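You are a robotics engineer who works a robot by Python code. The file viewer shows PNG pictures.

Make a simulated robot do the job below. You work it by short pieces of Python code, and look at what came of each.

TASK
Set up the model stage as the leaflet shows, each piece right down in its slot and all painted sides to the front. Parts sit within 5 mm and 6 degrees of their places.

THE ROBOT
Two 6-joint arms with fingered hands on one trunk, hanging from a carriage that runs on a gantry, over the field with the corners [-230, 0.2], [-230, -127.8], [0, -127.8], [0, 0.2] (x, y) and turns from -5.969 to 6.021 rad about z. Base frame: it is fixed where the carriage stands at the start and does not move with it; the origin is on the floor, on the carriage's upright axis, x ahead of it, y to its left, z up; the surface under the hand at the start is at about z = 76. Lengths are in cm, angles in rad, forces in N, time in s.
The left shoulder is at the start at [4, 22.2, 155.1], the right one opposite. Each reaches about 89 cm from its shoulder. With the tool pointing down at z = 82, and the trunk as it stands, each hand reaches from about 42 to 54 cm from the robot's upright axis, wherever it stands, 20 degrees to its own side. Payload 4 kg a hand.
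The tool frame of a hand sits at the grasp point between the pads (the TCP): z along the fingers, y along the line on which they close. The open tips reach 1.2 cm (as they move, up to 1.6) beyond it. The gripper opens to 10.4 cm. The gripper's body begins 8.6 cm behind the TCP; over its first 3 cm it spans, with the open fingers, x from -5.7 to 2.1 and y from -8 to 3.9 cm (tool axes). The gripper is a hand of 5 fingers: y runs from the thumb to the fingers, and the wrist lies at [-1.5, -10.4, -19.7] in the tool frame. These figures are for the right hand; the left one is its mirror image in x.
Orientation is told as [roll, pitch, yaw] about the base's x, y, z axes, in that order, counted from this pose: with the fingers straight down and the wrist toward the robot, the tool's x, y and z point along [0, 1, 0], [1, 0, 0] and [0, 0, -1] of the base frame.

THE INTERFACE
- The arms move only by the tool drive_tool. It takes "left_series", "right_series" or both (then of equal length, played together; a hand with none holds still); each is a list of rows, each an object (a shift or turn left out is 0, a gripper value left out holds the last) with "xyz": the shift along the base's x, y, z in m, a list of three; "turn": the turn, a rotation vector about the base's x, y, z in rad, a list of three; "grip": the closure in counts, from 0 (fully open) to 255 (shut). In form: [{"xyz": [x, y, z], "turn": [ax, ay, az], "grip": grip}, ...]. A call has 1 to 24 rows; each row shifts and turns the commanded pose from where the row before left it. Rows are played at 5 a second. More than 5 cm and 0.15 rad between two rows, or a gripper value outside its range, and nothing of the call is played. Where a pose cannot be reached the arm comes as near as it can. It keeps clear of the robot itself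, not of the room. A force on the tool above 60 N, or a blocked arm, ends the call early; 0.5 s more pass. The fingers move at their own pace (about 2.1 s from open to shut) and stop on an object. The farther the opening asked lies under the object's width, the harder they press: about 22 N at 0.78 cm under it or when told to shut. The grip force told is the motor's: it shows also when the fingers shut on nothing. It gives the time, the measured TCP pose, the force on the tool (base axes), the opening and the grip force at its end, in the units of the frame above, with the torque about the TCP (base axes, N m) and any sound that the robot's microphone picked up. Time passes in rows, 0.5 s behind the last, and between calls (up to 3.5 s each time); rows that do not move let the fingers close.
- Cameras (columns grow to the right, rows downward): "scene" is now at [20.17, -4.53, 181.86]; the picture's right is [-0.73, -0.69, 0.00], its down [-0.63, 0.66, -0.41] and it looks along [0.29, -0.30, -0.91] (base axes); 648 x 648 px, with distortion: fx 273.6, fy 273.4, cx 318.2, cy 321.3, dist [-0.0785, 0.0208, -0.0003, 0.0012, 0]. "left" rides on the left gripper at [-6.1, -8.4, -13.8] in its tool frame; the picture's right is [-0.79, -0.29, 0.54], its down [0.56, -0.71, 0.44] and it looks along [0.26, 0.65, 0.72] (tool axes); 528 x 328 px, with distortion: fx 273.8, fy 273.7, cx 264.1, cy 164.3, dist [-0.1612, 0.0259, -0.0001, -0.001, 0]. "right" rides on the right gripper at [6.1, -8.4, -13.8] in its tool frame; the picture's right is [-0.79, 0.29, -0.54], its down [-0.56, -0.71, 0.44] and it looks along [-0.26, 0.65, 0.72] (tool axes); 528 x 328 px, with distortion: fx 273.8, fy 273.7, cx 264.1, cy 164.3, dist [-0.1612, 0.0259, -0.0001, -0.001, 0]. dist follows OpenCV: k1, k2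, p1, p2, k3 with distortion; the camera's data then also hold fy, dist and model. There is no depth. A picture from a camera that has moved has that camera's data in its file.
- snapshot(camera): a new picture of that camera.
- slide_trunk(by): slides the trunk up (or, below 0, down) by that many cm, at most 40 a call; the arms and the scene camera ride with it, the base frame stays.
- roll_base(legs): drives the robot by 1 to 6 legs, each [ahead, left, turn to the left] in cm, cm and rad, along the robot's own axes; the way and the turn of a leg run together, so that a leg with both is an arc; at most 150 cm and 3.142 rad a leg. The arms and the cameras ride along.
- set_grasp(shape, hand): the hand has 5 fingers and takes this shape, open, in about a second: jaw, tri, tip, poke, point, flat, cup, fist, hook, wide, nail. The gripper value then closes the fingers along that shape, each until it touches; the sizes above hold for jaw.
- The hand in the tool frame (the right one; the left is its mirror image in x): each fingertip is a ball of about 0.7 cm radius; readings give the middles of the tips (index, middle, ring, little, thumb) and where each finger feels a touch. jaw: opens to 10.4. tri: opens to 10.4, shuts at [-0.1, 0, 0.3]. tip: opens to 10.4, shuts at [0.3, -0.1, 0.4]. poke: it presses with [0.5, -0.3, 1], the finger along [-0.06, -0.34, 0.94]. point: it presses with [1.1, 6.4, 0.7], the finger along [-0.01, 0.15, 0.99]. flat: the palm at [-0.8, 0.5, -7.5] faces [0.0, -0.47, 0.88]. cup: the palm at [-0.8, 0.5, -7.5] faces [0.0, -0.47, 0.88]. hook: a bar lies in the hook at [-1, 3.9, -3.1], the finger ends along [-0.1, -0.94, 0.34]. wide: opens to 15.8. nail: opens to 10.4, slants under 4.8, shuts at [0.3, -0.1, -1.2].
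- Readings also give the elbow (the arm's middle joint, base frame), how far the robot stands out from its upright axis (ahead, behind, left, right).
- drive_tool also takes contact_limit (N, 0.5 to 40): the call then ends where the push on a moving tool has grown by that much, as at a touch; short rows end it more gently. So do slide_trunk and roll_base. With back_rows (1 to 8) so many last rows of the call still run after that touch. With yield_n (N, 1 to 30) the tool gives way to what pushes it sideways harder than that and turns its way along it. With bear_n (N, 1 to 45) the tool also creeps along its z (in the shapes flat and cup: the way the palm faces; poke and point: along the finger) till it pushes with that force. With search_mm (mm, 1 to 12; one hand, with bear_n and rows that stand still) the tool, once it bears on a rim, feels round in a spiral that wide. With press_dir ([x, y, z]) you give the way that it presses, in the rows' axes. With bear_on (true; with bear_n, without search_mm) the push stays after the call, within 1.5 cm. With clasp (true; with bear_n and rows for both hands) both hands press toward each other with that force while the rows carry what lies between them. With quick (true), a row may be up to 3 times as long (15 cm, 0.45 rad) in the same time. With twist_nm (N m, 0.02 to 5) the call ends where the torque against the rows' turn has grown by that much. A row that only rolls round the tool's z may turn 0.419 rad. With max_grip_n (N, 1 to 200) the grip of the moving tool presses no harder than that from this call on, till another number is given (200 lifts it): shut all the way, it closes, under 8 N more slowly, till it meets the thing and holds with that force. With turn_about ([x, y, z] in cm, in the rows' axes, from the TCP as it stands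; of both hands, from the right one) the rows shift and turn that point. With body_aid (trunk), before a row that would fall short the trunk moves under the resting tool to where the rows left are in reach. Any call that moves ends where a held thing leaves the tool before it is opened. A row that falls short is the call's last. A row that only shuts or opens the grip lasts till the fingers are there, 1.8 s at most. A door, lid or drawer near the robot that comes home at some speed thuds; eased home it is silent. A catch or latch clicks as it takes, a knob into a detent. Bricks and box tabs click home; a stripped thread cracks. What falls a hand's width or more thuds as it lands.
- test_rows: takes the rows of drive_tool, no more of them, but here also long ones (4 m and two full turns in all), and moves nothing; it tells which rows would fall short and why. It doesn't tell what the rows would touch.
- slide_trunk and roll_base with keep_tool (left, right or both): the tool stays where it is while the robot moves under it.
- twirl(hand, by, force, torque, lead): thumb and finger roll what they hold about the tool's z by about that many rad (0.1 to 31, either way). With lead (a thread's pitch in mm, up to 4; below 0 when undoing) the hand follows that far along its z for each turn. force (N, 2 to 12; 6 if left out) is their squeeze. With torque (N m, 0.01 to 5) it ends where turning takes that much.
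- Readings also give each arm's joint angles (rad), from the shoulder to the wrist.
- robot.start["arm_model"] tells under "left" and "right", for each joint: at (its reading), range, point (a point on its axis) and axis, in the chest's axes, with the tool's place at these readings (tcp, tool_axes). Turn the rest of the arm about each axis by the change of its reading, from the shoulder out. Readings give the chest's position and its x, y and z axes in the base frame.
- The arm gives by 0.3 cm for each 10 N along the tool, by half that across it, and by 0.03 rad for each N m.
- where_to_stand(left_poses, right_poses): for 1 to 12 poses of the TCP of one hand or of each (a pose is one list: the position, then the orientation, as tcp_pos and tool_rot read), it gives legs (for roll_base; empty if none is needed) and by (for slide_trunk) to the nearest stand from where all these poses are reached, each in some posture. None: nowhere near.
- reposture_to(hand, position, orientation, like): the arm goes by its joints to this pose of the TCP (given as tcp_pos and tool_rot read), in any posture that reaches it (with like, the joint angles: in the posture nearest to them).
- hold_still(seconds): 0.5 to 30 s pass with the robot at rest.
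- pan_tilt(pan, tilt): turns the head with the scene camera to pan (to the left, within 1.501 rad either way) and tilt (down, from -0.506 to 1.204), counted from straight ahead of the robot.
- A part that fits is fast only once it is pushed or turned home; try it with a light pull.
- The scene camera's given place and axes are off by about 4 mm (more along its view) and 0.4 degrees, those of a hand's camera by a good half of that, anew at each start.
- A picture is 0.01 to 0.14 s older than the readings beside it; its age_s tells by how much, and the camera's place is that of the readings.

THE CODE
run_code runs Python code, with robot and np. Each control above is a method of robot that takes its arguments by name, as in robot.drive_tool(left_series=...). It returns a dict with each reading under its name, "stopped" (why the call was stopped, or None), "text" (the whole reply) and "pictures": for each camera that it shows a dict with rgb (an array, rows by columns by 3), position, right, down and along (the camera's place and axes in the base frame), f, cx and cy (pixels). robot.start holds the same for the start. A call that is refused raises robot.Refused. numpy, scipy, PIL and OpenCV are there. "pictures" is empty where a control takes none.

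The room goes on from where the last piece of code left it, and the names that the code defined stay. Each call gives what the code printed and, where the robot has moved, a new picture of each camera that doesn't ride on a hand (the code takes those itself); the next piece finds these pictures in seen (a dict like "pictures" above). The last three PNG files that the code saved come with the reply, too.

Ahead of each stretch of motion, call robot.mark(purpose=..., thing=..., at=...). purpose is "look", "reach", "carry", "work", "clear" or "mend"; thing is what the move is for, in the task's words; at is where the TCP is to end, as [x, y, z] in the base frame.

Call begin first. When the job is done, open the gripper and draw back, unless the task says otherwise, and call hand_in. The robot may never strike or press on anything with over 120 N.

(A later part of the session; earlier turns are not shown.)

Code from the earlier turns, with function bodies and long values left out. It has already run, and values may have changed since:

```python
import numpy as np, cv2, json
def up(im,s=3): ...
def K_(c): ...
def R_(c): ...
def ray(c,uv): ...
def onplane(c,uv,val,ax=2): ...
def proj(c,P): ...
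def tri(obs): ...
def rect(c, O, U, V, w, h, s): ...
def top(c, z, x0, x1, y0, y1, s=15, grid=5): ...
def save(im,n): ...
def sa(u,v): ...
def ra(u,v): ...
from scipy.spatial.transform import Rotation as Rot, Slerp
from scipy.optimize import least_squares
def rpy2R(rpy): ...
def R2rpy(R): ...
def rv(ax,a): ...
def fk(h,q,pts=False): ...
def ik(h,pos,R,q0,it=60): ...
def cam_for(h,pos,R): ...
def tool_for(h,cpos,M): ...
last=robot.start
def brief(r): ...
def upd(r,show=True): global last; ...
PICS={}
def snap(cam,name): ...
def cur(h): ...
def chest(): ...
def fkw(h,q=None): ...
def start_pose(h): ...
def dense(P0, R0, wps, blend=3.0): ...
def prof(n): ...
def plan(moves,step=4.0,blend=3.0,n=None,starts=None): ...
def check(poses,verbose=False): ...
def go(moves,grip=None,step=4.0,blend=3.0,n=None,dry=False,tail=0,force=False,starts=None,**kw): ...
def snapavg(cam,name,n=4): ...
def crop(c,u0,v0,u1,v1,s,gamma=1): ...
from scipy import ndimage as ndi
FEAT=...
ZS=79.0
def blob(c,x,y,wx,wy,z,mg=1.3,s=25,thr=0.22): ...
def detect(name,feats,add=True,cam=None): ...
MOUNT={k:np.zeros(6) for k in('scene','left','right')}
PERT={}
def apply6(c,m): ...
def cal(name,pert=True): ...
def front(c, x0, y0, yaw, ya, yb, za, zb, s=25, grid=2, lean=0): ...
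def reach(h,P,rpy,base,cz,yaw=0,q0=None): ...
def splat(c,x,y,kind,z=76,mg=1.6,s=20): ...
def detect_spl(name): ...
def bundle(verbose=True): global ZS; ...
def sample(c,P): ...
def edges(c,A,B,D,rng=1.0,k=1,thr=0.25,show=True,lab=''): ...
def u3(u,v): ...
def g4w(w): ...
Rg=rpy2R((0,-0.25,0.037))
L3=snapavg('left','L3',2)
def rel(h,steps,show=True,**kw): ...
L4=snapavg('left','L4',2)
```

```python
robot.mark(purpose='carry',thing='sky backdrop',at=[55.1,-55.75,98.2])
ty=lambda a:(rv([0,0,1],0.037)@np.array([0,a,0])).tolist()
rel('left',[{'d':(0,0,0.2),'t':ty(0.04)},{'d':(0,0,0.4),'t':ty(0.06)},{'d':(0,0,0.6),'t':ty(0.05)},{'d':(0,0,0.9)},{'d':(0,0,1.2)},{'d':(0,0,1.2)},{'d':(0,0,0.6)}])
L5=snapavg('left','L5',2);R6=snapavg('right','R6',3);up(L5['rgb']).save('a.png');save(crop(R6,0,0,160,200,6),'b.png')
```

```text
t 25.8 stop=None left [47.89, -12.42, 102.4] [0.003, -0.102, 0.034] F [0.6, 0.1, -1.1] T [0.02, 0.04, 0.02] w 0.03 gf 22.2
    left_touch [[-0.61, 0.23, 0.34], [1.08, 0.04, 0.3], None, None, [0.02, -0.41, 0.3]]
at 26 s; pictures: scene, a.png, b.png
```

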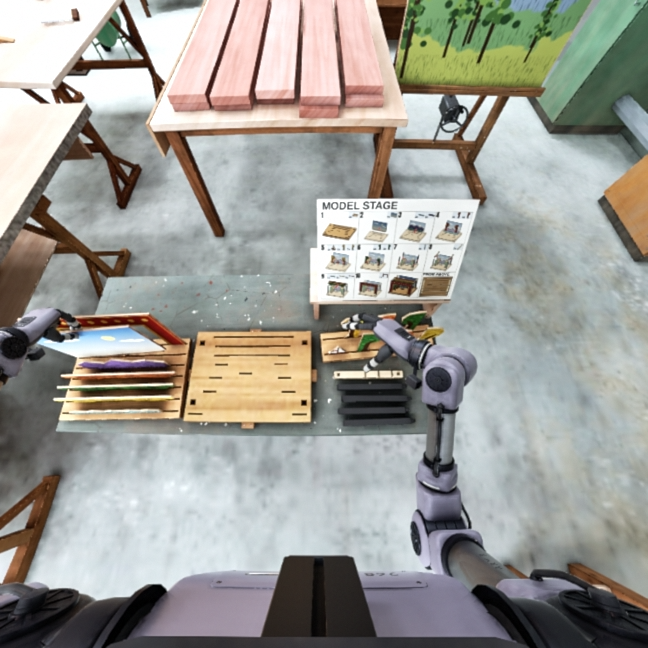

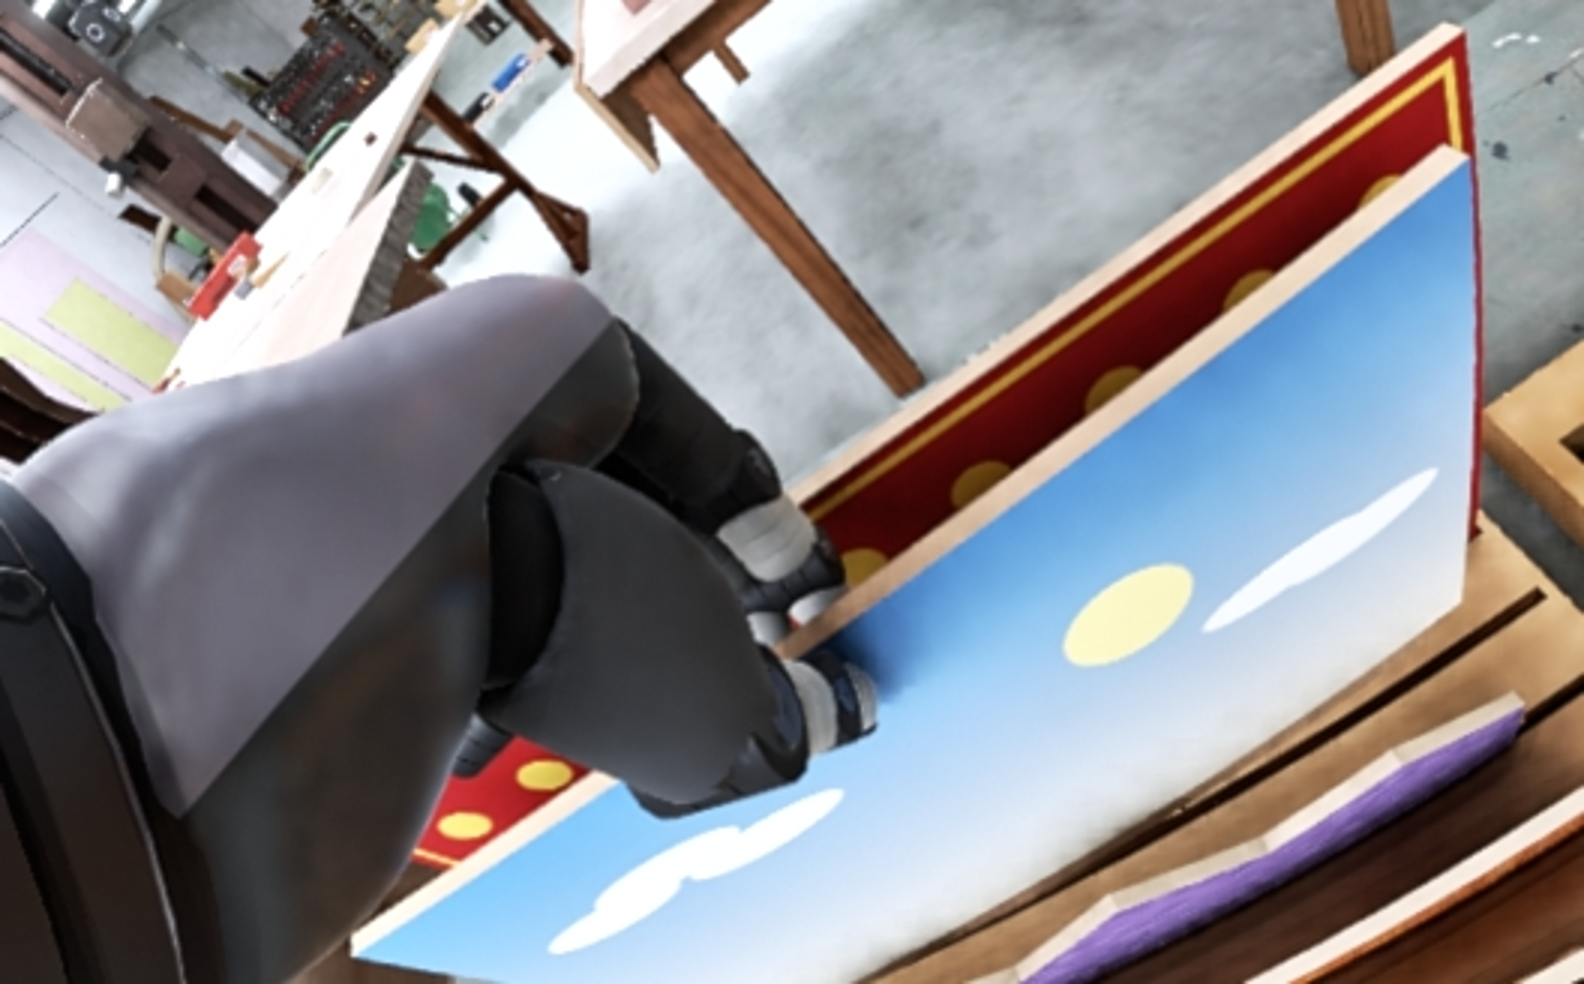

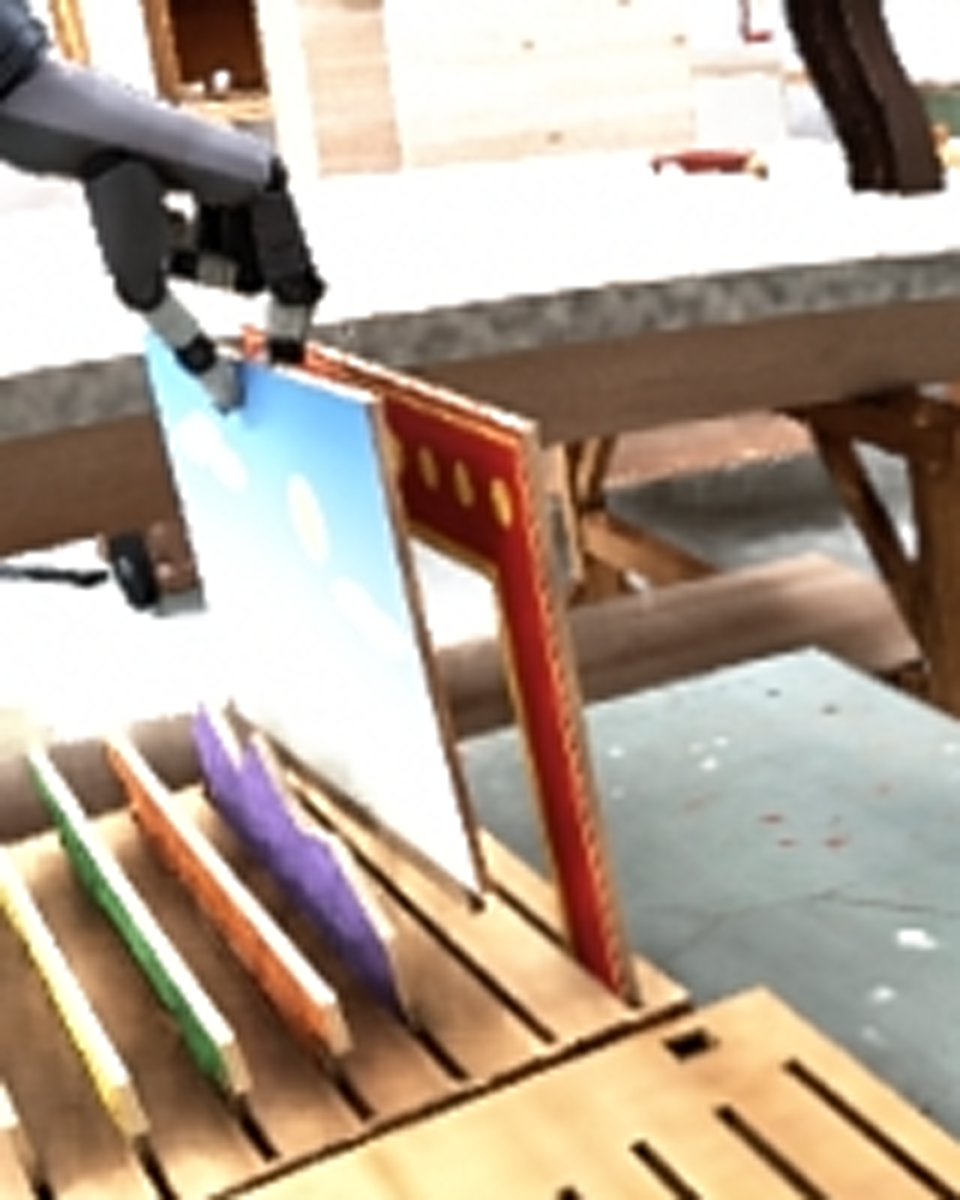

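```python
B0=np.array([[0,-1,0],[0,0,1],[1,0,0.]]).T   # local (u,v,w) -> base for an upright piece  (left-handed on purpose)
def L2W(x,Q): return np.array(Q,float)@(Rot.from_euler('xyz',x[3:6]).as_matrix()@B0).T+x[:3]
def img_edge(c,A,B,srch,n=None):
    a,b=proj(c,[A,B]);Ln=np.linalg.norm(a-b)
    n=n or int(np.clip(Ln/7,1,12));H,W=c['rgb'].shape[:2];out=[]
    im=c.setdefault('_f',[ndi.spline_filter(c['rgb'][...,k].astype(float),3) for k in range(3)]) if '_f' not in c else c['_f']
    off=np.arange(-srch-1,srch+1.01,0.125)
    for i in range(n):
        t=np.linspace(i/n,(i+1)/n,9);P=A+(B-A)*t[:,None];uv=proj(c,P);d=uv[-1]-uv[0];d/=np.linalg.norm(d)+1e-9;nr=np.array([-d[1],d[0]])
        if uv.min()<3 or uv[:,0].max()>W-4 or uv[:,1].max()>H-4:continue
        G=uv[:,None,:]+off[None,:,None]*nr
        pr=np.stack([ndi.map_coordinates(f,[G[...,1],G[...,0]],order=3,prefilter=False,mode='nearest') for f in im],-1).mean(0)
        g=np.linalg.norm(np.gradient(pr,0.125,axis=0),axis=1)
        pk=[j for j in range(1,len(g)-1) if g[j]>=g[j-1] and g[j]>g[j+1] and abs(off[j])<=srch and g[j]>12]
        if not pk:continue
        j=max(pk,key=lambda j:np.sqrt(g[j])*np.exp(-0.5*(off[j]/(0.6*srch))**2))
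        o=off[j]+0.125*0.5*(g[j-1]-g[j+1])/(g[j-1]-2*g[j]+g[j+1])
        out.append((t[4],uv[4]+o*nr,nr))
    return out
def fit(x0,segf,pts=None,sig=None,srch=(3,2,1.5),verbose=True):
    # segf(x)->[(view,A,B)] world ; pts(x)->[(view,P,uv)]
    x0=np.array(x0,float);x=x0.copy();sig=np.array(sig if sig is not None else [3,3,3,.2,.2,.2]+[1]*(len(x0)-6),float)
    C={}
    def cm(n):
        if n not in C:C[n]=cal(n)
        return C[n]
    if pts:
        x=least_squares(lambda x:np.r_[np.concatenate([proj(cm(n),P)-np.array(uv) for n,P,uv in pts(x)]),(x-x0)/sig],x,x_scale=sig).x
        if verbose:print('pts',x.round(3),[(proj(cm(n),P)-np.array(uv)).round(1).tolist() for n,P,uv in pts(x)])
    if segf is None:return x
    for s_ in srch:
        ob=[img_edge(cm(n),A,B,s_) for n,A,B in segf(x)]
        def res(x,det=False):
            r=[]
            for (n,A,B),o in zip(segf(x),ob):
                if not o:r.append(np.zeros(0));continue
                uv=proj(cm(n),[A+(B-A)*t for t,_,_ in o]).reshape(-1,2)
                r.append(np.array([(q-e)@nr for q,(_,e,nr) in zip(uv,o)]))
            if det:return r
            return np.r_[np.concatenate(r)/0.3,(x-x0)/sig]
        s=least_squares(res,x,loss='soft_l1',x_scale=sig);x=s.x
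    if verbose:
        sd=np.sqrt(np.diag(np.linalg.pinv(s.jac.T@s.jac)))
        print('fit',x.round(3),'\n sd',sd.round(3));print('  res',['%s:%d %.2f/%.2f'%(n,len(r),r.mean() if len(r) else 0,r.std() if len(r) else 0) for (n,_,_),r in zip(segf(x),res(x,True))])
    return x
def draw(name,polys,box=None,s=3,col=(255,0,255)):
    c=cal(name);H,W=c['rgb'].shape[:2];box=box or(0,0,W,H);im=crop(c,*box,s).copy()
    for k,P in enumerate(polys):
        P=np.array(P,float);Q=np.concatenate([P[i]+(P[i+1]-P[i])*np.linspace(0,1,10)[:,None] for i in range(len(P)-1)])
        uv=proj(c,Q);uv=uv[uv[:,0]>-5000];uv=((uv-np.array(box[:2])+.5)*s-.5)
        cv2.polylines(im,[np.round(uv*16).astype(np.int32)],False,col,1,cv2.LINE_AA,4)
    return im
def slotpoly(f):
    x,y,wx,wy=FEAT[f];return [[x+a*wx/2,y+b*wy/2,ZS] for a,b in((-1,-1),(1,-1),(1,1),(-1,1),(-1,-1))]
def cr(u,v,box,s): return ((u+.5)/s-.5+box[0],(v+.5)/s-.5+box[1])
# sky: origin at the middle of the top edge; x[6]=half width, x[7]=height to shoulder
def skyP(x):
    w,h=x[6],x[7];return [('L5',L2W(x,[w,0,-.3]),u3(1468,157)),('L5',L2W(x,[-w,0,-.3]),u3(354,954)),('L5',L2W(x,[w,-h,-.3]),u3(1462,603)),
     ('R6',L2W(x,[w,0,-.3]),cr(370,404,(0,0),6)),('R6',L2W(x,[-w,0,-.3]),cr(143,335,(0,0),6)),('R6',L2W(x,[w,-h,-.3]),cr(478,893,(0,0),6))]
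def skyS(x):
    w,h=x[6],x[7];S=lambda n,a,b:(n,L2W(x,a),L2W(x,b))
    return [S('L5',[3,0,-.3],[w-.5,0,-.3]),S('L5',[3,0,.3],[w-.5,0,.3]),S('L5',[-w+.5,0,-.3],[-9,0,-.3]),S('L5',[-w+.5,0,.3],[-9,0,.3]),S('L5',[w,-1,-.3],[w,-h+1,-.3]),S('L5',[-w,-.5,-.3],[-w,-7,-.3]),
            S('R6',[w,-1,-.3],[w,-h+1,-.3]),S('R6',[3,0,-.3],[w-.5,0,-.3])]
xs=fit([48,-12.3,103.3,0,0,0.1,15.6,20],skyS,skyP)
w,h=xs[6:8]
poly=L2W(xs,[[-w,0,-.3],[w,0,-.3],[w,-h,-.3],[13.8,-h,-.3],[13.8,-h-1.8,-.3],[-13.8,-h-1.8,-.3],[-13.8,-h,-.3],[-w,-h,-.3],[-w,0,-.3]])
save(draw('L5',[poly]),'a.png');save(draw('R6',[poly],(0,40,130,190),8),'b.png')
```

```text
pts [ 4.78310e+01 -1.24420e+01  1.03199e+02 -3.00000e-03  4.00000e-03
  8.60000e-02  1.56190e+01  1.98380e+01] [[-0.2, 0.3], [0.1, 0.0], [0.4, -0.4], [-0.2, -0.1], [-0.1, -1.4], [0.1, 0.5]]
fit [ 4.77310e+01 -1.23440e+01  1.03328e+02 -8.00000e-03 -1.10000e-02
  8.10000e-02  1.56550e+01  2.00050e+01] 
 sd [0.026 0.105 0.04  0.004 0.003 0.003 0.076 1.   ]
  res ['L5:12 -0.25/0.05', 'L5:12 0.24/0.03', 'L5:8 -0.29/0.02', 'L5:8 0.37/0.04', 'L5:12 0.00/0.12', 'L5:3 -0.00/0.05', 'R6:10 0.03/0.04', 'R6:2 -0.59/0.05']
at 26 s; pictures: a.png, b.png
```

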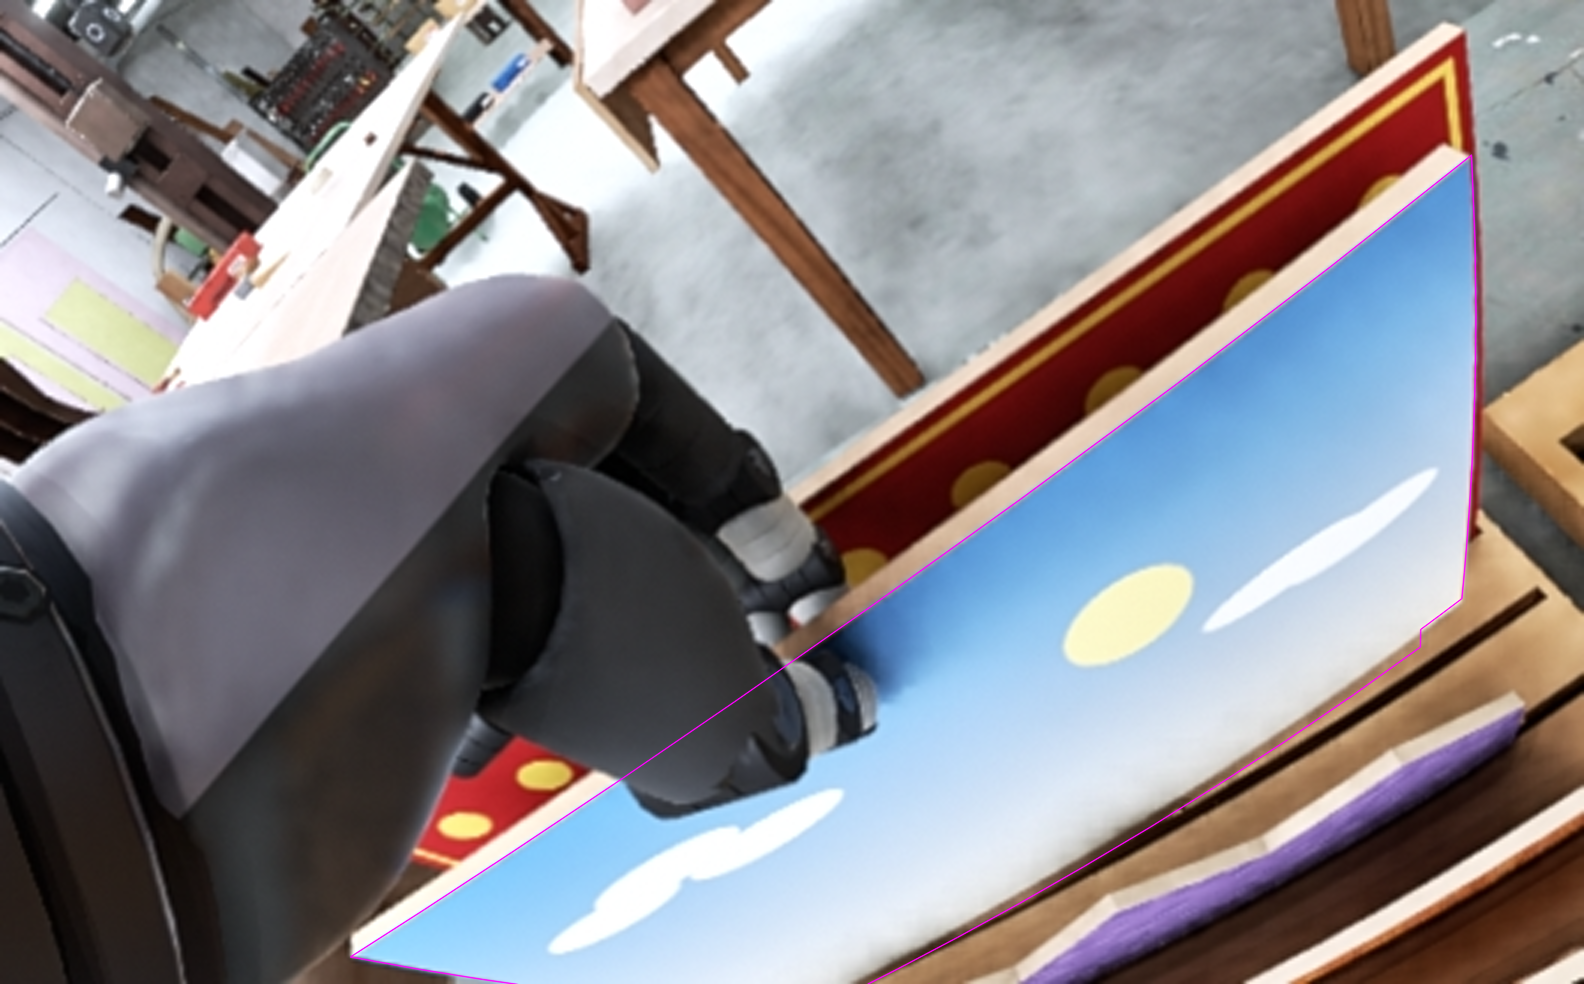

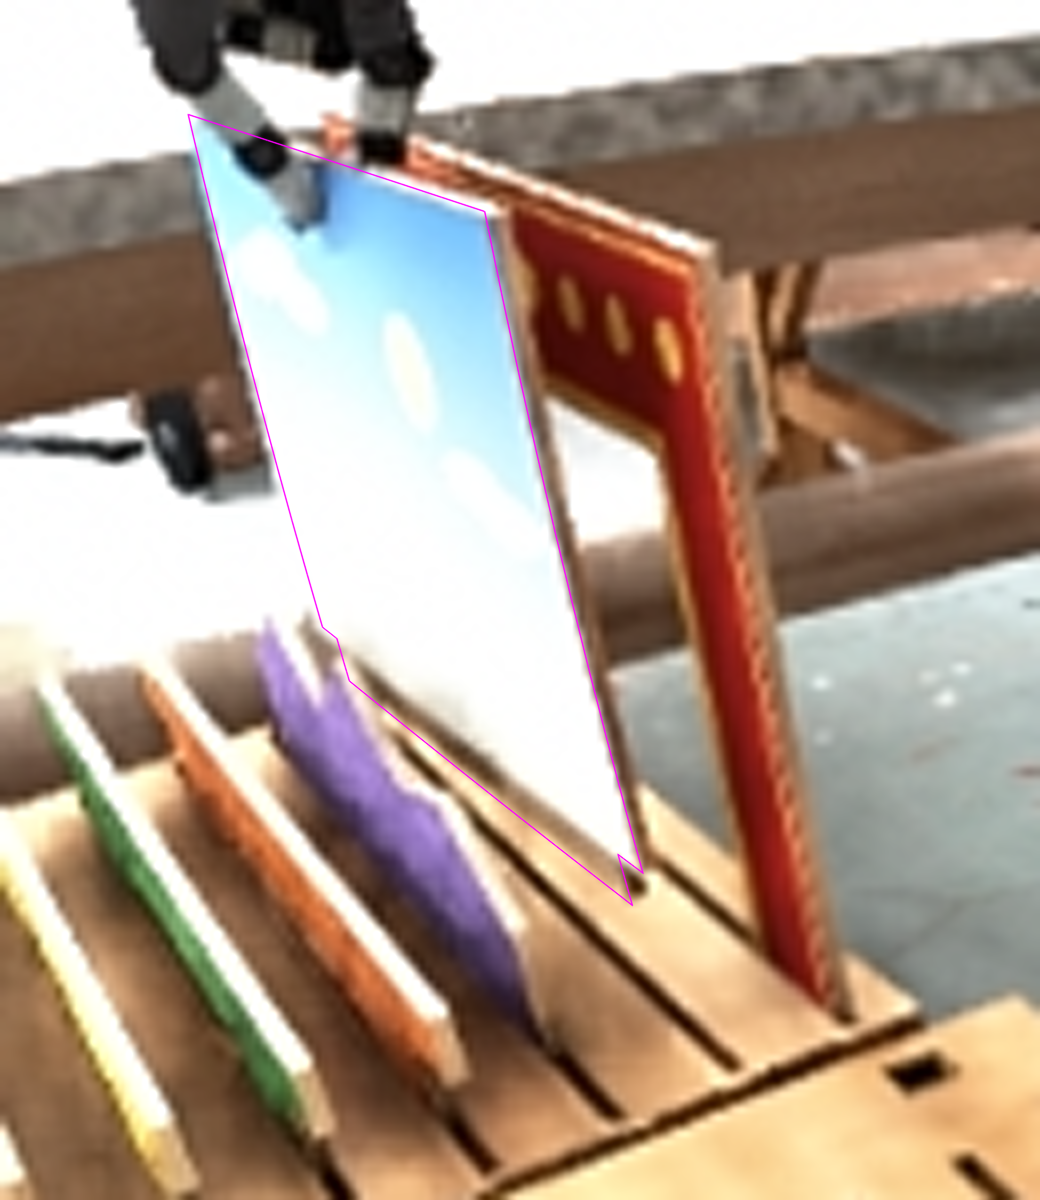

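```python
def Rx(x): return Rot.from_euler('xyz',x[3:6]).as_matrix()
def best_tcp(h):
    P,R=cur(h);P2,R2=fkw(h);return (P+P2)/2,R
def hand_for(h,xnow,xt,hp=None):
    P,R=hp or cur(h);D=Rx(np.array(xt,float))@Rx(xnow).T
    return np.array(xt[:3],float)+D@(P-xnow[:3]),D@R
w1=hand_for('left',xs,[48.3,-22,103.3,0,0,0.037]);w2=hand_for('left',xs,[49.4,-49.5,103.0,0,0,0.02]);w3=hand_for('left',xs,[55.08,-55.76,101.8,0,0,0])
go({'left':[w1,w2,w3]},step=3.0,blend=3,dry=True)
go({'left':[w1,w2,w3]},step=3.0,blend=3)
L6=snapavg('left','L6',3);R7=snapavg('right','R7',3);up(L6['rgb']).save('a.png');up(R7['rgb']).save('b.png')
```

```text
check left n 18 min margin 0.26 max err 0.01 max dq 0.13 q_end [ 0.22 -0.14  0.    1.82 -0.11 -1.3  -0.08]
every row is in reach
left fingertips at the last pose, as now bent (base frame): [[55.8, -56.4, 100.5], [55.6, -54.8, 100.4], [54.2, -53.0, 107.4], [54.0, -51.4, 107.7], [54.2, -55.8, 100.4]]
 check left n 18 min margin 0.26 max err 0.01 max dq 0.13 q_end [ 0.22 -0.14  0.    1.82 -0.11 -1.3  -0.08]
t 29.8 stopped=None base [-0.41, -78.09, -0.002] chest [-0.12, -78.04, 141.19]
 left pos [55.06, -55.68, 100.8] rot [0.006, -0.086, -0.052] F [-0.1, -0.2, -2.2] T [0.02, -0.02, -0.03] w 0.07 gf 22.3
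 right pos [43.01, -87.89, 104.08] rot [0.598, -0.304, 0.402] F [0.3, -0.5, 0.0] T [-0.01, 0.01, 0.01] w 10.38 gf 0.0
  left_touch: [[-0.64, 0.3, 0.26], [1.04, 0.08, 0.36], None, None, [0.08, -0.41, 0.3]]
  left joints allow a turn about the tool's z of: [1.745, -0.175]
  err left [-0.16  0.16 -0.07] [-0.005  0.005 -0.004] fk [0.05 0.01 0.  ]
at 30 s; pictures: scene, a.png, b.png
```

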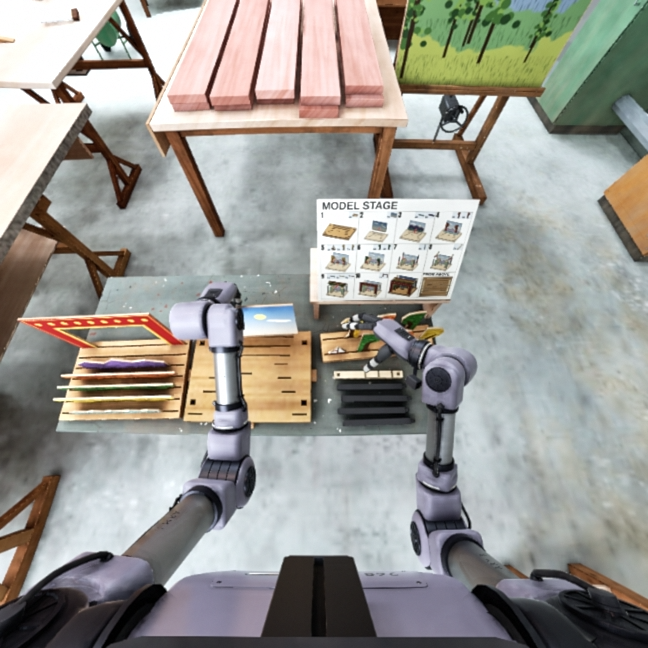

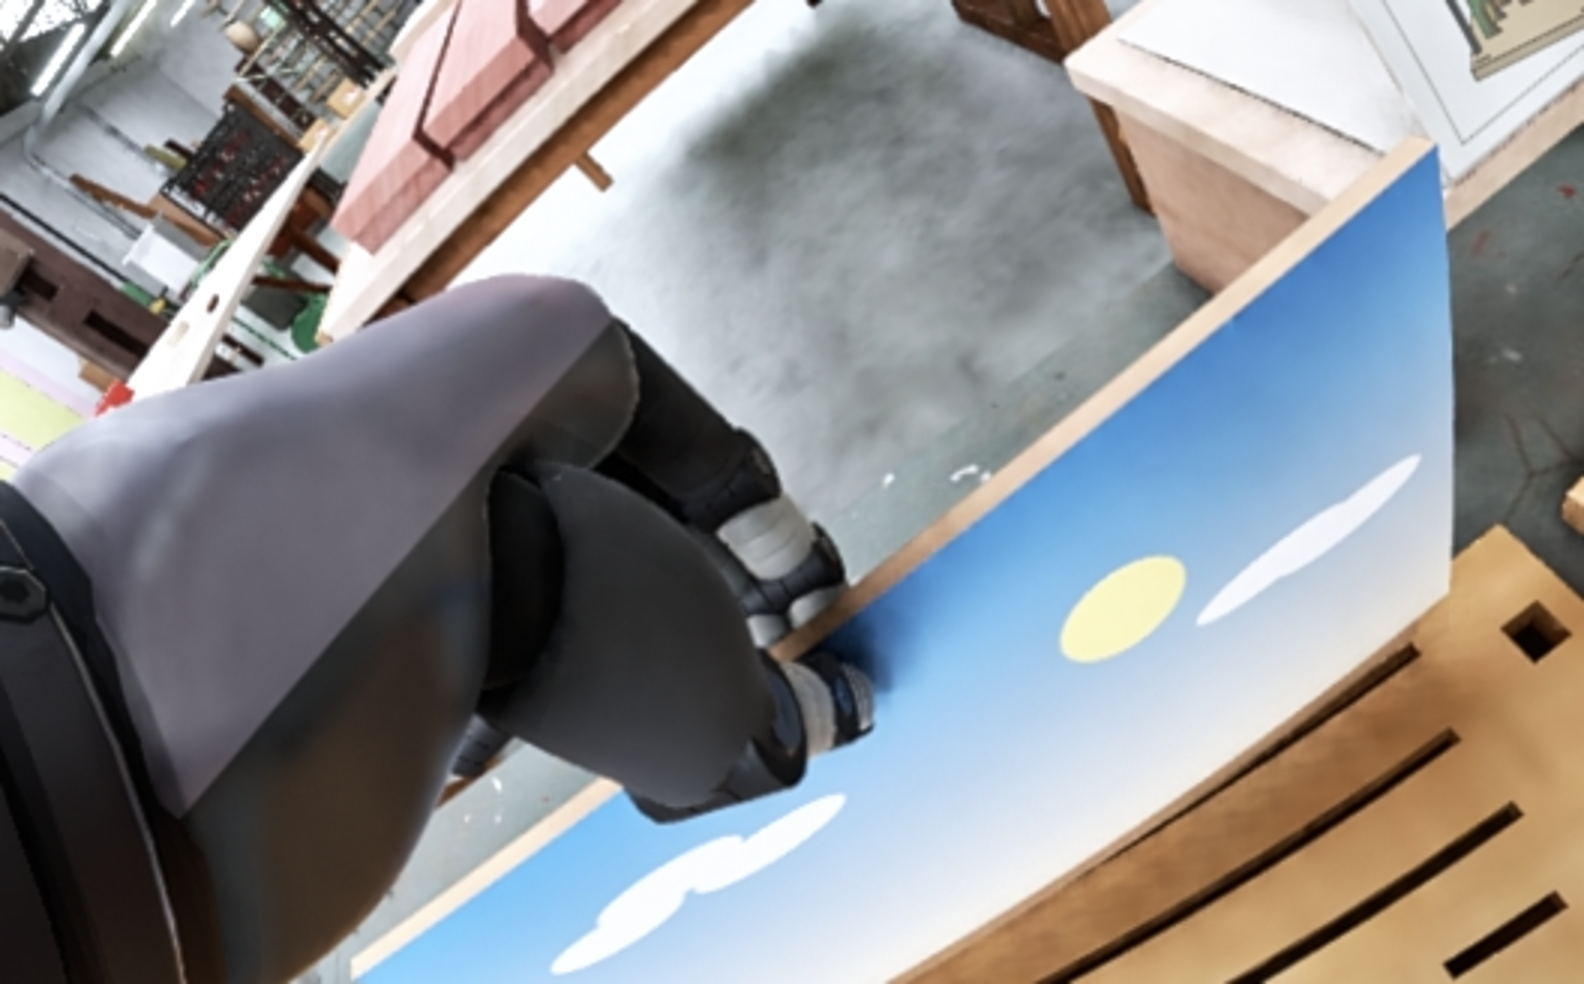

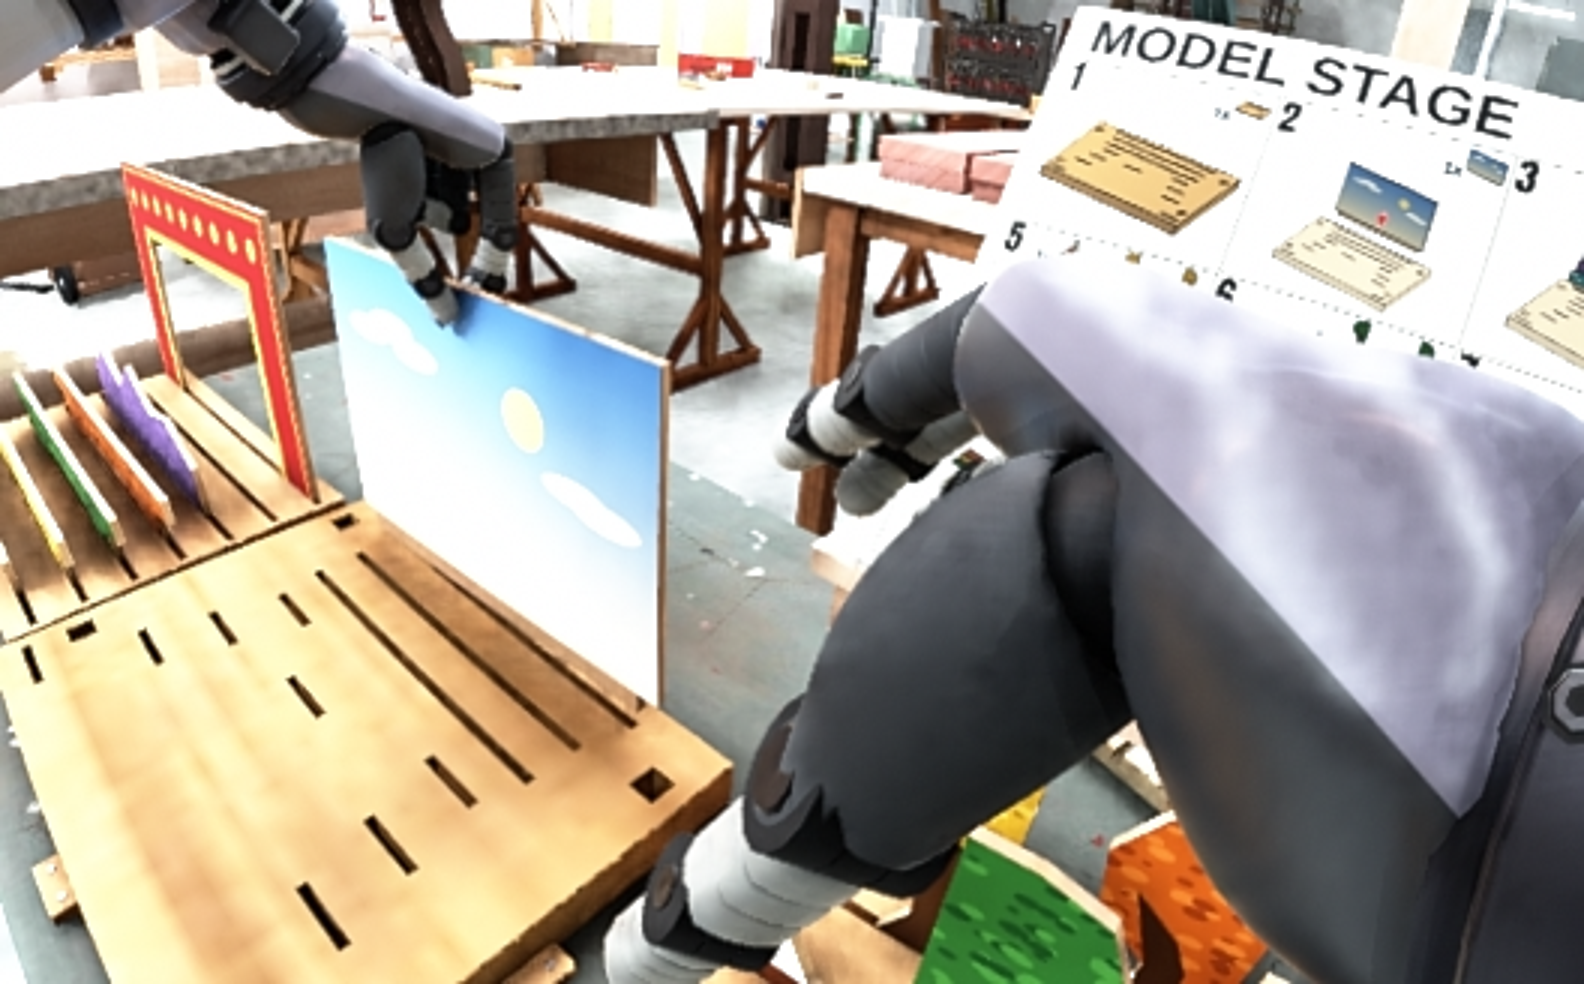

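```python
def localize(name,feats,extra=()):
    # small pose correction of one picture from slot edges
    PERT[name]=np.zeros(6);c0=PICS[name];ob=[]
    for it in range(2):
        c=cal(name);ob=[]
        for f in feats:
            if isinstance(f,tuple): f,ya,yb=f
            else: ya=yb=None
            x,y,wx,wy=FEAT[f]
            if wy<6:
                uv=proj(c,slotpoly(f));H,W=c['rgb'].shape[:2]
                if uv.min()<3 or uv[:,0].max()>W-4 or uv[:,1].max()>H-4: continue
                b,_=blob(c,x,y,wx,wy,ZS,mg=0.9)
                if b is not None and not b[4] and abs(b[3]-wy)<0.5 and abs(b[2]-wx)<0.35: ob.append((f,np.array([x,y,ZS]),proj(c,[b[0],b[1],ZS]),None))
            else:
                for yy in np.arange(ya,yb,-4.):
                    b,_=blob(c,x,yy,wx,0.5,ZS,mg=1.0)
                    if b is not None and abs(b[2]-wx)<0.25: ob.append((f,np.array([x,yy,ZS]),proj(c,[b[0],yy,ZS]),'x'))
        def res(pe,det=False):
            c=apply6(c0,MOUNT[c0['cam']]+pe);r=[]
            for f,P,uv,k in ob:
                e=onplane(c,uv,ZS)-P;r+=[e[0]] if k else [e[0],0.5*e[1]]
            return np.array(r) if det else np.r_[np.array(r)/0.03,pe/np.r_[[0.08]*3,[0.0012]*3]]
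        if it==0:r0=res(np.zeros(6),True)
        PERT[name]=least_squares(res,PERT[name],loss='soft_l1',x_scale=np.r_[[0.08]*3,[0.0012]*3]).x
    print(name,[o[0] for o in ob],'before',r0.round(2),'after',res(PERT[name],True).round(2),PERT[name].round(3))
localize('L6',['hBR','oR',('mnt',-58,-68),('wat',-61,-68)])
localize('R7',['hBR','hBL','hFL','oR','oL','yR','yL','gR','gL','boat',('mnt',-46,-68),('wat',-46,-68)])
def skyP(x):
    w,h=x[6],x[7];return [('L6',L2W(x,[w,0,-.3]),u3(1438,149)),('L6',L2W(x,[-w,0,-.3]),u3(355,980)),('L6',L2W(x,[w,-h,-.3]),u3(1449,594)),
     ('R7',L2W(x,[w,0,-.3]),u3(661,367)),('R7',L2W(x,[-w,0,-.3]),u3(324,240)),('R7',L2W(x,[w,-h,-.3]),u3(656,706)),('R7',L2W(x,[-w,-h,-.3]),u3(364,502))]
def skyS(x,a='L6',b='R7'):
    w,h=x[6],x[7];S=lambda n,a,b:(n,L2W(x,a),L2W(x,b));t=0.32
    return [S(a,[3,0,-t],[w-.5,0,-t]),S(a,[3,0,t],[w-.5,0,t]),S(a,[-w+.5,0,-t],[-9,0,-t]),S(a,[-w+.5,0,t],[-9,0,t]),S(a,[w,-1,-t],[w,-h+1,-t]),S(a,[-4,-h,-t],[w-1,-h,-t]),
            S(b,[w,-1,-t],[w,-h+1,-t]),S(b,[w,-1,t],[w,-h+1,t]),S(b,[5,0,-t],[w-.5,0,-t]),S(b,[-w,-3,-t],[-w,-h+1,-t]),S(b,[-w+1,-h,-t],[w-1,-h,-t])]
xs=fit([55,-55.7,101.8,0,0,0.04,15.6,20],skyS,skyP)
def skypoly(x,td=1.4,tw=13.8):
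    w,h=x[6:8];return L2W(x,[[-w,0,-.3],[w,0,-.3],[w,-h,-.3],[tw,-h,-.3],[tw,-h-td,-.3],[-tw,-h-td,-.3],[-tw,-h,-.3],[-w,-h,-.3],[-w,0,-.3]])
save(draw('R7',[skypoly(xs),slotpoly('sky')],(110,150,250,275),9),'a.png');save(crop(R7,110,150,250,275,9),'b.png')
```

```text
L6 ['mnt', 'mnt', 'mnt', 'wat', 'wat'] before [-0.02 -0.02 -0.03 -0.02 -0.02] after [ 0.    0.   -0.02  0.01  0.  ] [-0.011 -0.016  0.003 -0.     0.     0.   ]
R7 ['hBR', 'hBL', 'hFL', 'oR', 'oL', 'yR', 'yL', 'gR', 'gL', 'boat', 'mnt', 'mnt', 'mnt', 'mnt', 'mnt', 'mnt', 'wat', 'wat', 'wat', 'wat', 'wat', 'wat'] before [ 0.04  0.1  -0.03  0.13 -0.01  0.11 -0.    0.08  0.01  0.08  0.    0.08
 -0.01  0.09 -0.01  0.11 -0.01  0.1  -0.01  0.08  0.03  0.04  0.05  0.05
  0.04  0.03  0.02  0.01  0.02  0.03  0.02  0.02] after [ 0.    0.03 -0.05  0.02  0.01  0.   -0.02  0.    0.   -0.03 -0.    0.
 -0.01 -0.01 -0.01  0.04 -0.   -0.   -0.01 -0.01  0.01  0.01  0.02  0.01
  0.01 -0.    0.01 -0.   -0.    0.01  0.01 -0.  ] [ 0.072  0.083 -0.006  0.    -0.    -0.   ]
pts [ 5.51840e+01 -5.56840e+01  1.01673e+02  0.00000e+00  1.60000e-02
  4.20000e-02  1.55380e+01  2.00560e+01] [[-0.4, -0.2], [0.3, 0.2], [0.2, -0.4], [-0.6, 0.7], [-0.1, -1.0], [-0.4, 0.6], [0.5, -0.4]]
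fit [ 5.51870e+01 -5.56030e+01  1.01788e+02  0.00000e+00  1.30000e-02
  4.30000e-02  1.56450e+01  2.02270e+01] 
 sd [0.02  0.064 0.026 0.001 0.001 0.001 0.053 0.059]
  res ['L6:12 0.04/0.03', 'L6:11 -0.16/0.19', 'L6:7 0.05/0.03', 'L6:8 0.02/0.02', 'L6:12 0.02/0.11', 'L6:12 0.08/0.07', 'R7:12 0.29/0.17', 'R7:12 -0.38/0.19', 'R7:7 0.11/0.11', 'R7:10 -0.00/0.17', 'R7:12 -0.12/0.21']
at 30 s; pictures: a.png, b.png
```

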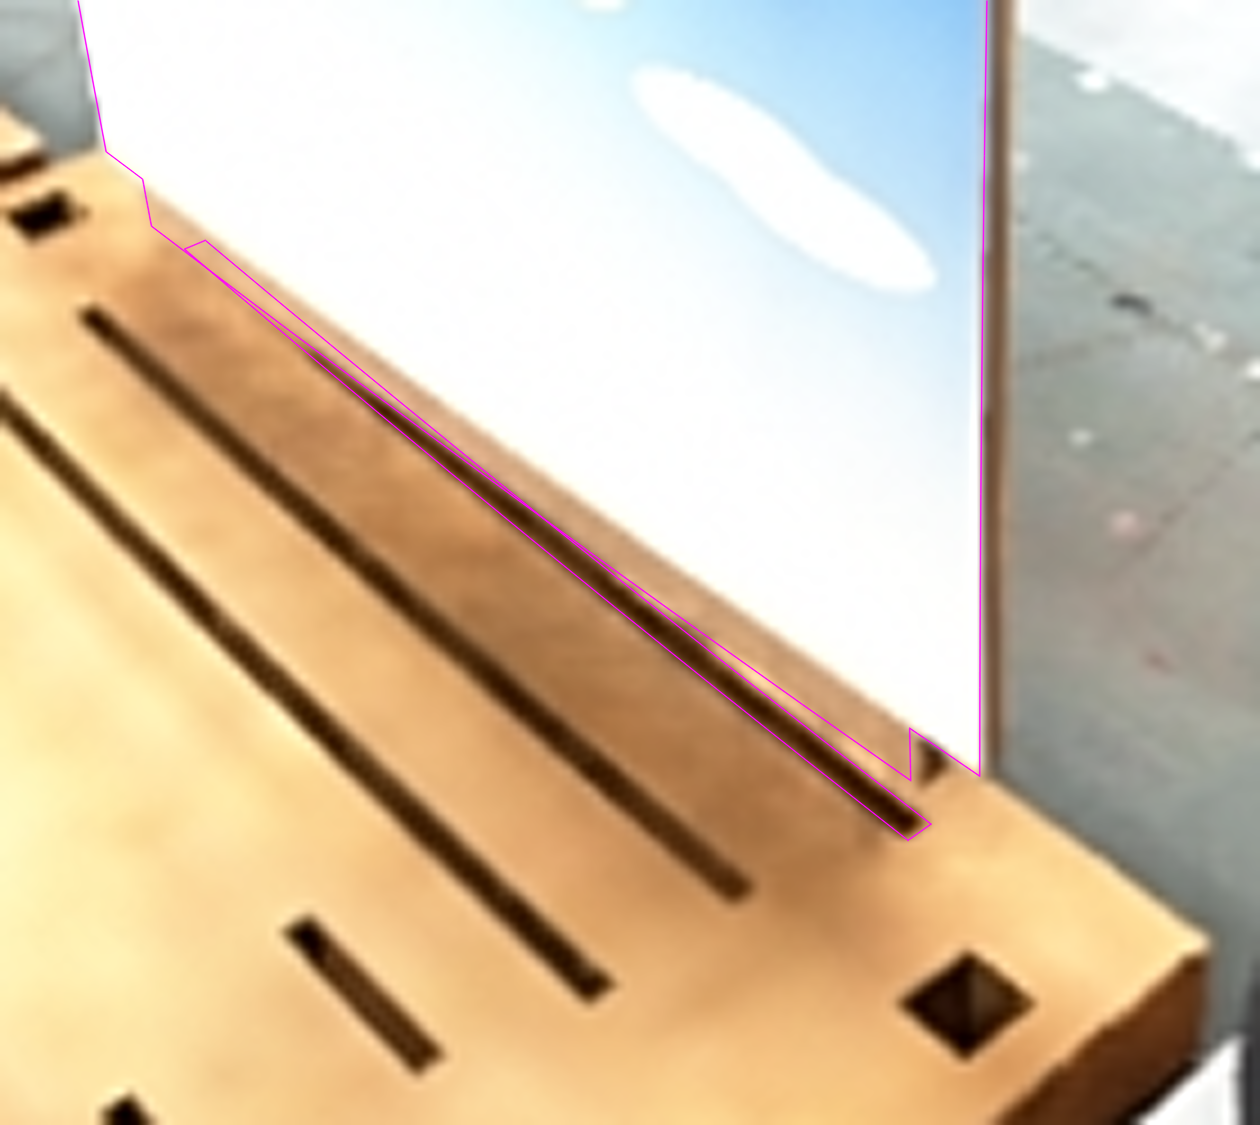

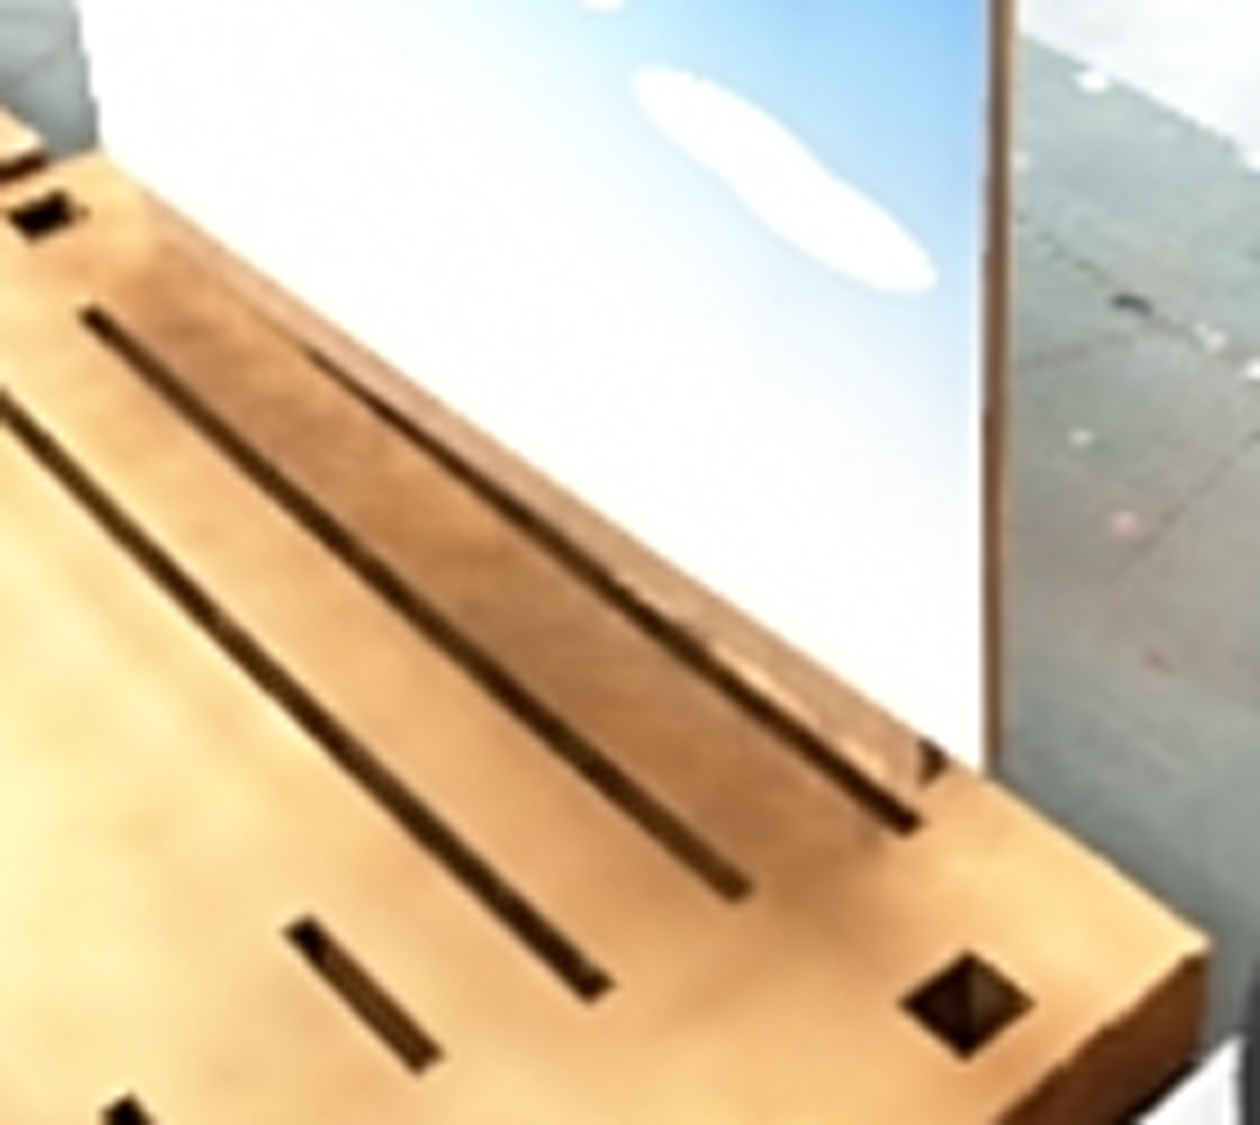

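```python
YC=-55.67
def nudge(h,xnow,xt,n=3,show=True,extra=(),**kw):
    P,R=cur(h);P2,R2=hand_for(h,xnow,xt,(P,R));d=P2-P;t=Rot.from_matrix(R2@R.T).as_rotvec()
    print('nudge',d.round(2),t.round(4))
    return rel(h,[{'d':d/n,'t':t/n} for _ in range(n)]+list(extra),show=show,**kw)
nudge('left',xs,[55.08,YC,101.1,0,0,-0.003])
L7=snapavg('left','L7',3);R8=snapavg('right','R8',3)
localize('L7',['hBR','oR',('mnt',-58,-68),('wat',-61,-68)])
localize('R8',['hBR','hBL','hFL','oR','oL','yR','yL','gR','gL','boat',('mnt',-46,-68),('wat',-46,-68)])
xs=fit([55.08,YC,101.1,0,0,0,15.64,20.2],lambda x:skyS(x,'L7','R8'))
save(crop(R8,110,150,250,275,8),'a.png');save(crop(L7,280,160,528,328,6),'b.png')
```

```text
nudge [-0.1  -0.06 -0.69] [ 0.     -0.0128 -0.0461]
t 30.7 stop=None left [55.0, -55.72, 100.15] [0.007, -0.094, -0.092] F [-0.1, 0.5, -1.8] T [-0.01, 0.01, 0.01] w 0.07 gf 21.5
    left_touch [[-0.68, 0.32, 0.27], [0.96, 0.07, 0.47], None, None, [0.12, -0.36, 0.35]]
L7 ['hBR', 'oR', 'mnt', 'mnt', 'mnt', 'wat', 'wat'] before [-0.05  0.02 -0.05  0.01 -0.03 -0.04 -0.07 -0.03 -0.05] after [-0.    0.01 -0.01 -0.01  0.02  0.01 -0.02  0.01 -0.01] [-0.01  -0.029  0.014 -0.     0.     0.   ]
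R8 ['hBR', 'hBL', 'hFL', 'oR', 'oL', 'yR', 'yL', 'gR', 'gL', 'boat', 'mnt', 'mnt', 'mnt', 'mnt', 'mnt', 'mnt', 'wat', 'wat', 'wat', 'wat', 'wat', 'wat'] before [ 0.02  0.1  -0.05  0.11 -0.02  0.09 -0.01  0.07 -0.    0.06  0.    0.07
 -0.01  0.08 -0.01  0.1  -0.    0.08 -0.02  0.06  0.02  0.01  0.04  0.03
  0.04  0.02  0.02  0.01  0.01  0.02  0.01  0.01] after [-0.    0.03 -0.07  0.01  0.   -0.   -0.02 -0.   -0.   -0.03 -0.    0.
 -0.01 -0.01 -0.01  0.03  0.01  0.01 -0.02 -0.02  0.01 -0.    0.02  0.01
  0.01 -0.    0.01 -0.01  0.    0.01  0.01 -0.  ] [ 0.063  0.065 -0.013  0.    -0.    -0.   ]
fit [ 5.50110e+01 -5.56300e+01  1.01168e+02  8.00000e-03  9.00000e-03
 -3.00000e-03  1.57210e+01  2.01510e+01] 
 sd [0.022 0.071 0.026 0.001 0.001 0.001 0.06  0.065]
  res ['L7:12 0.26/0.26', 'L7:12 -0.17/0.27', 'L7:7 0.01/0.03', 'L7:8 -0.02/0.02', 'L7:12 0.07/0.13', 'L7:12 0.20/0.09', 'R8:12 0.11/0.14', 'R8:12 -0.40/0.25', 'R8:7 -0.24/0.13', 'R8:9 -0.00/0.10', 'R8:12 -0.32/0.24']
at 31 s; pictures: scene, a.png, b.png
```

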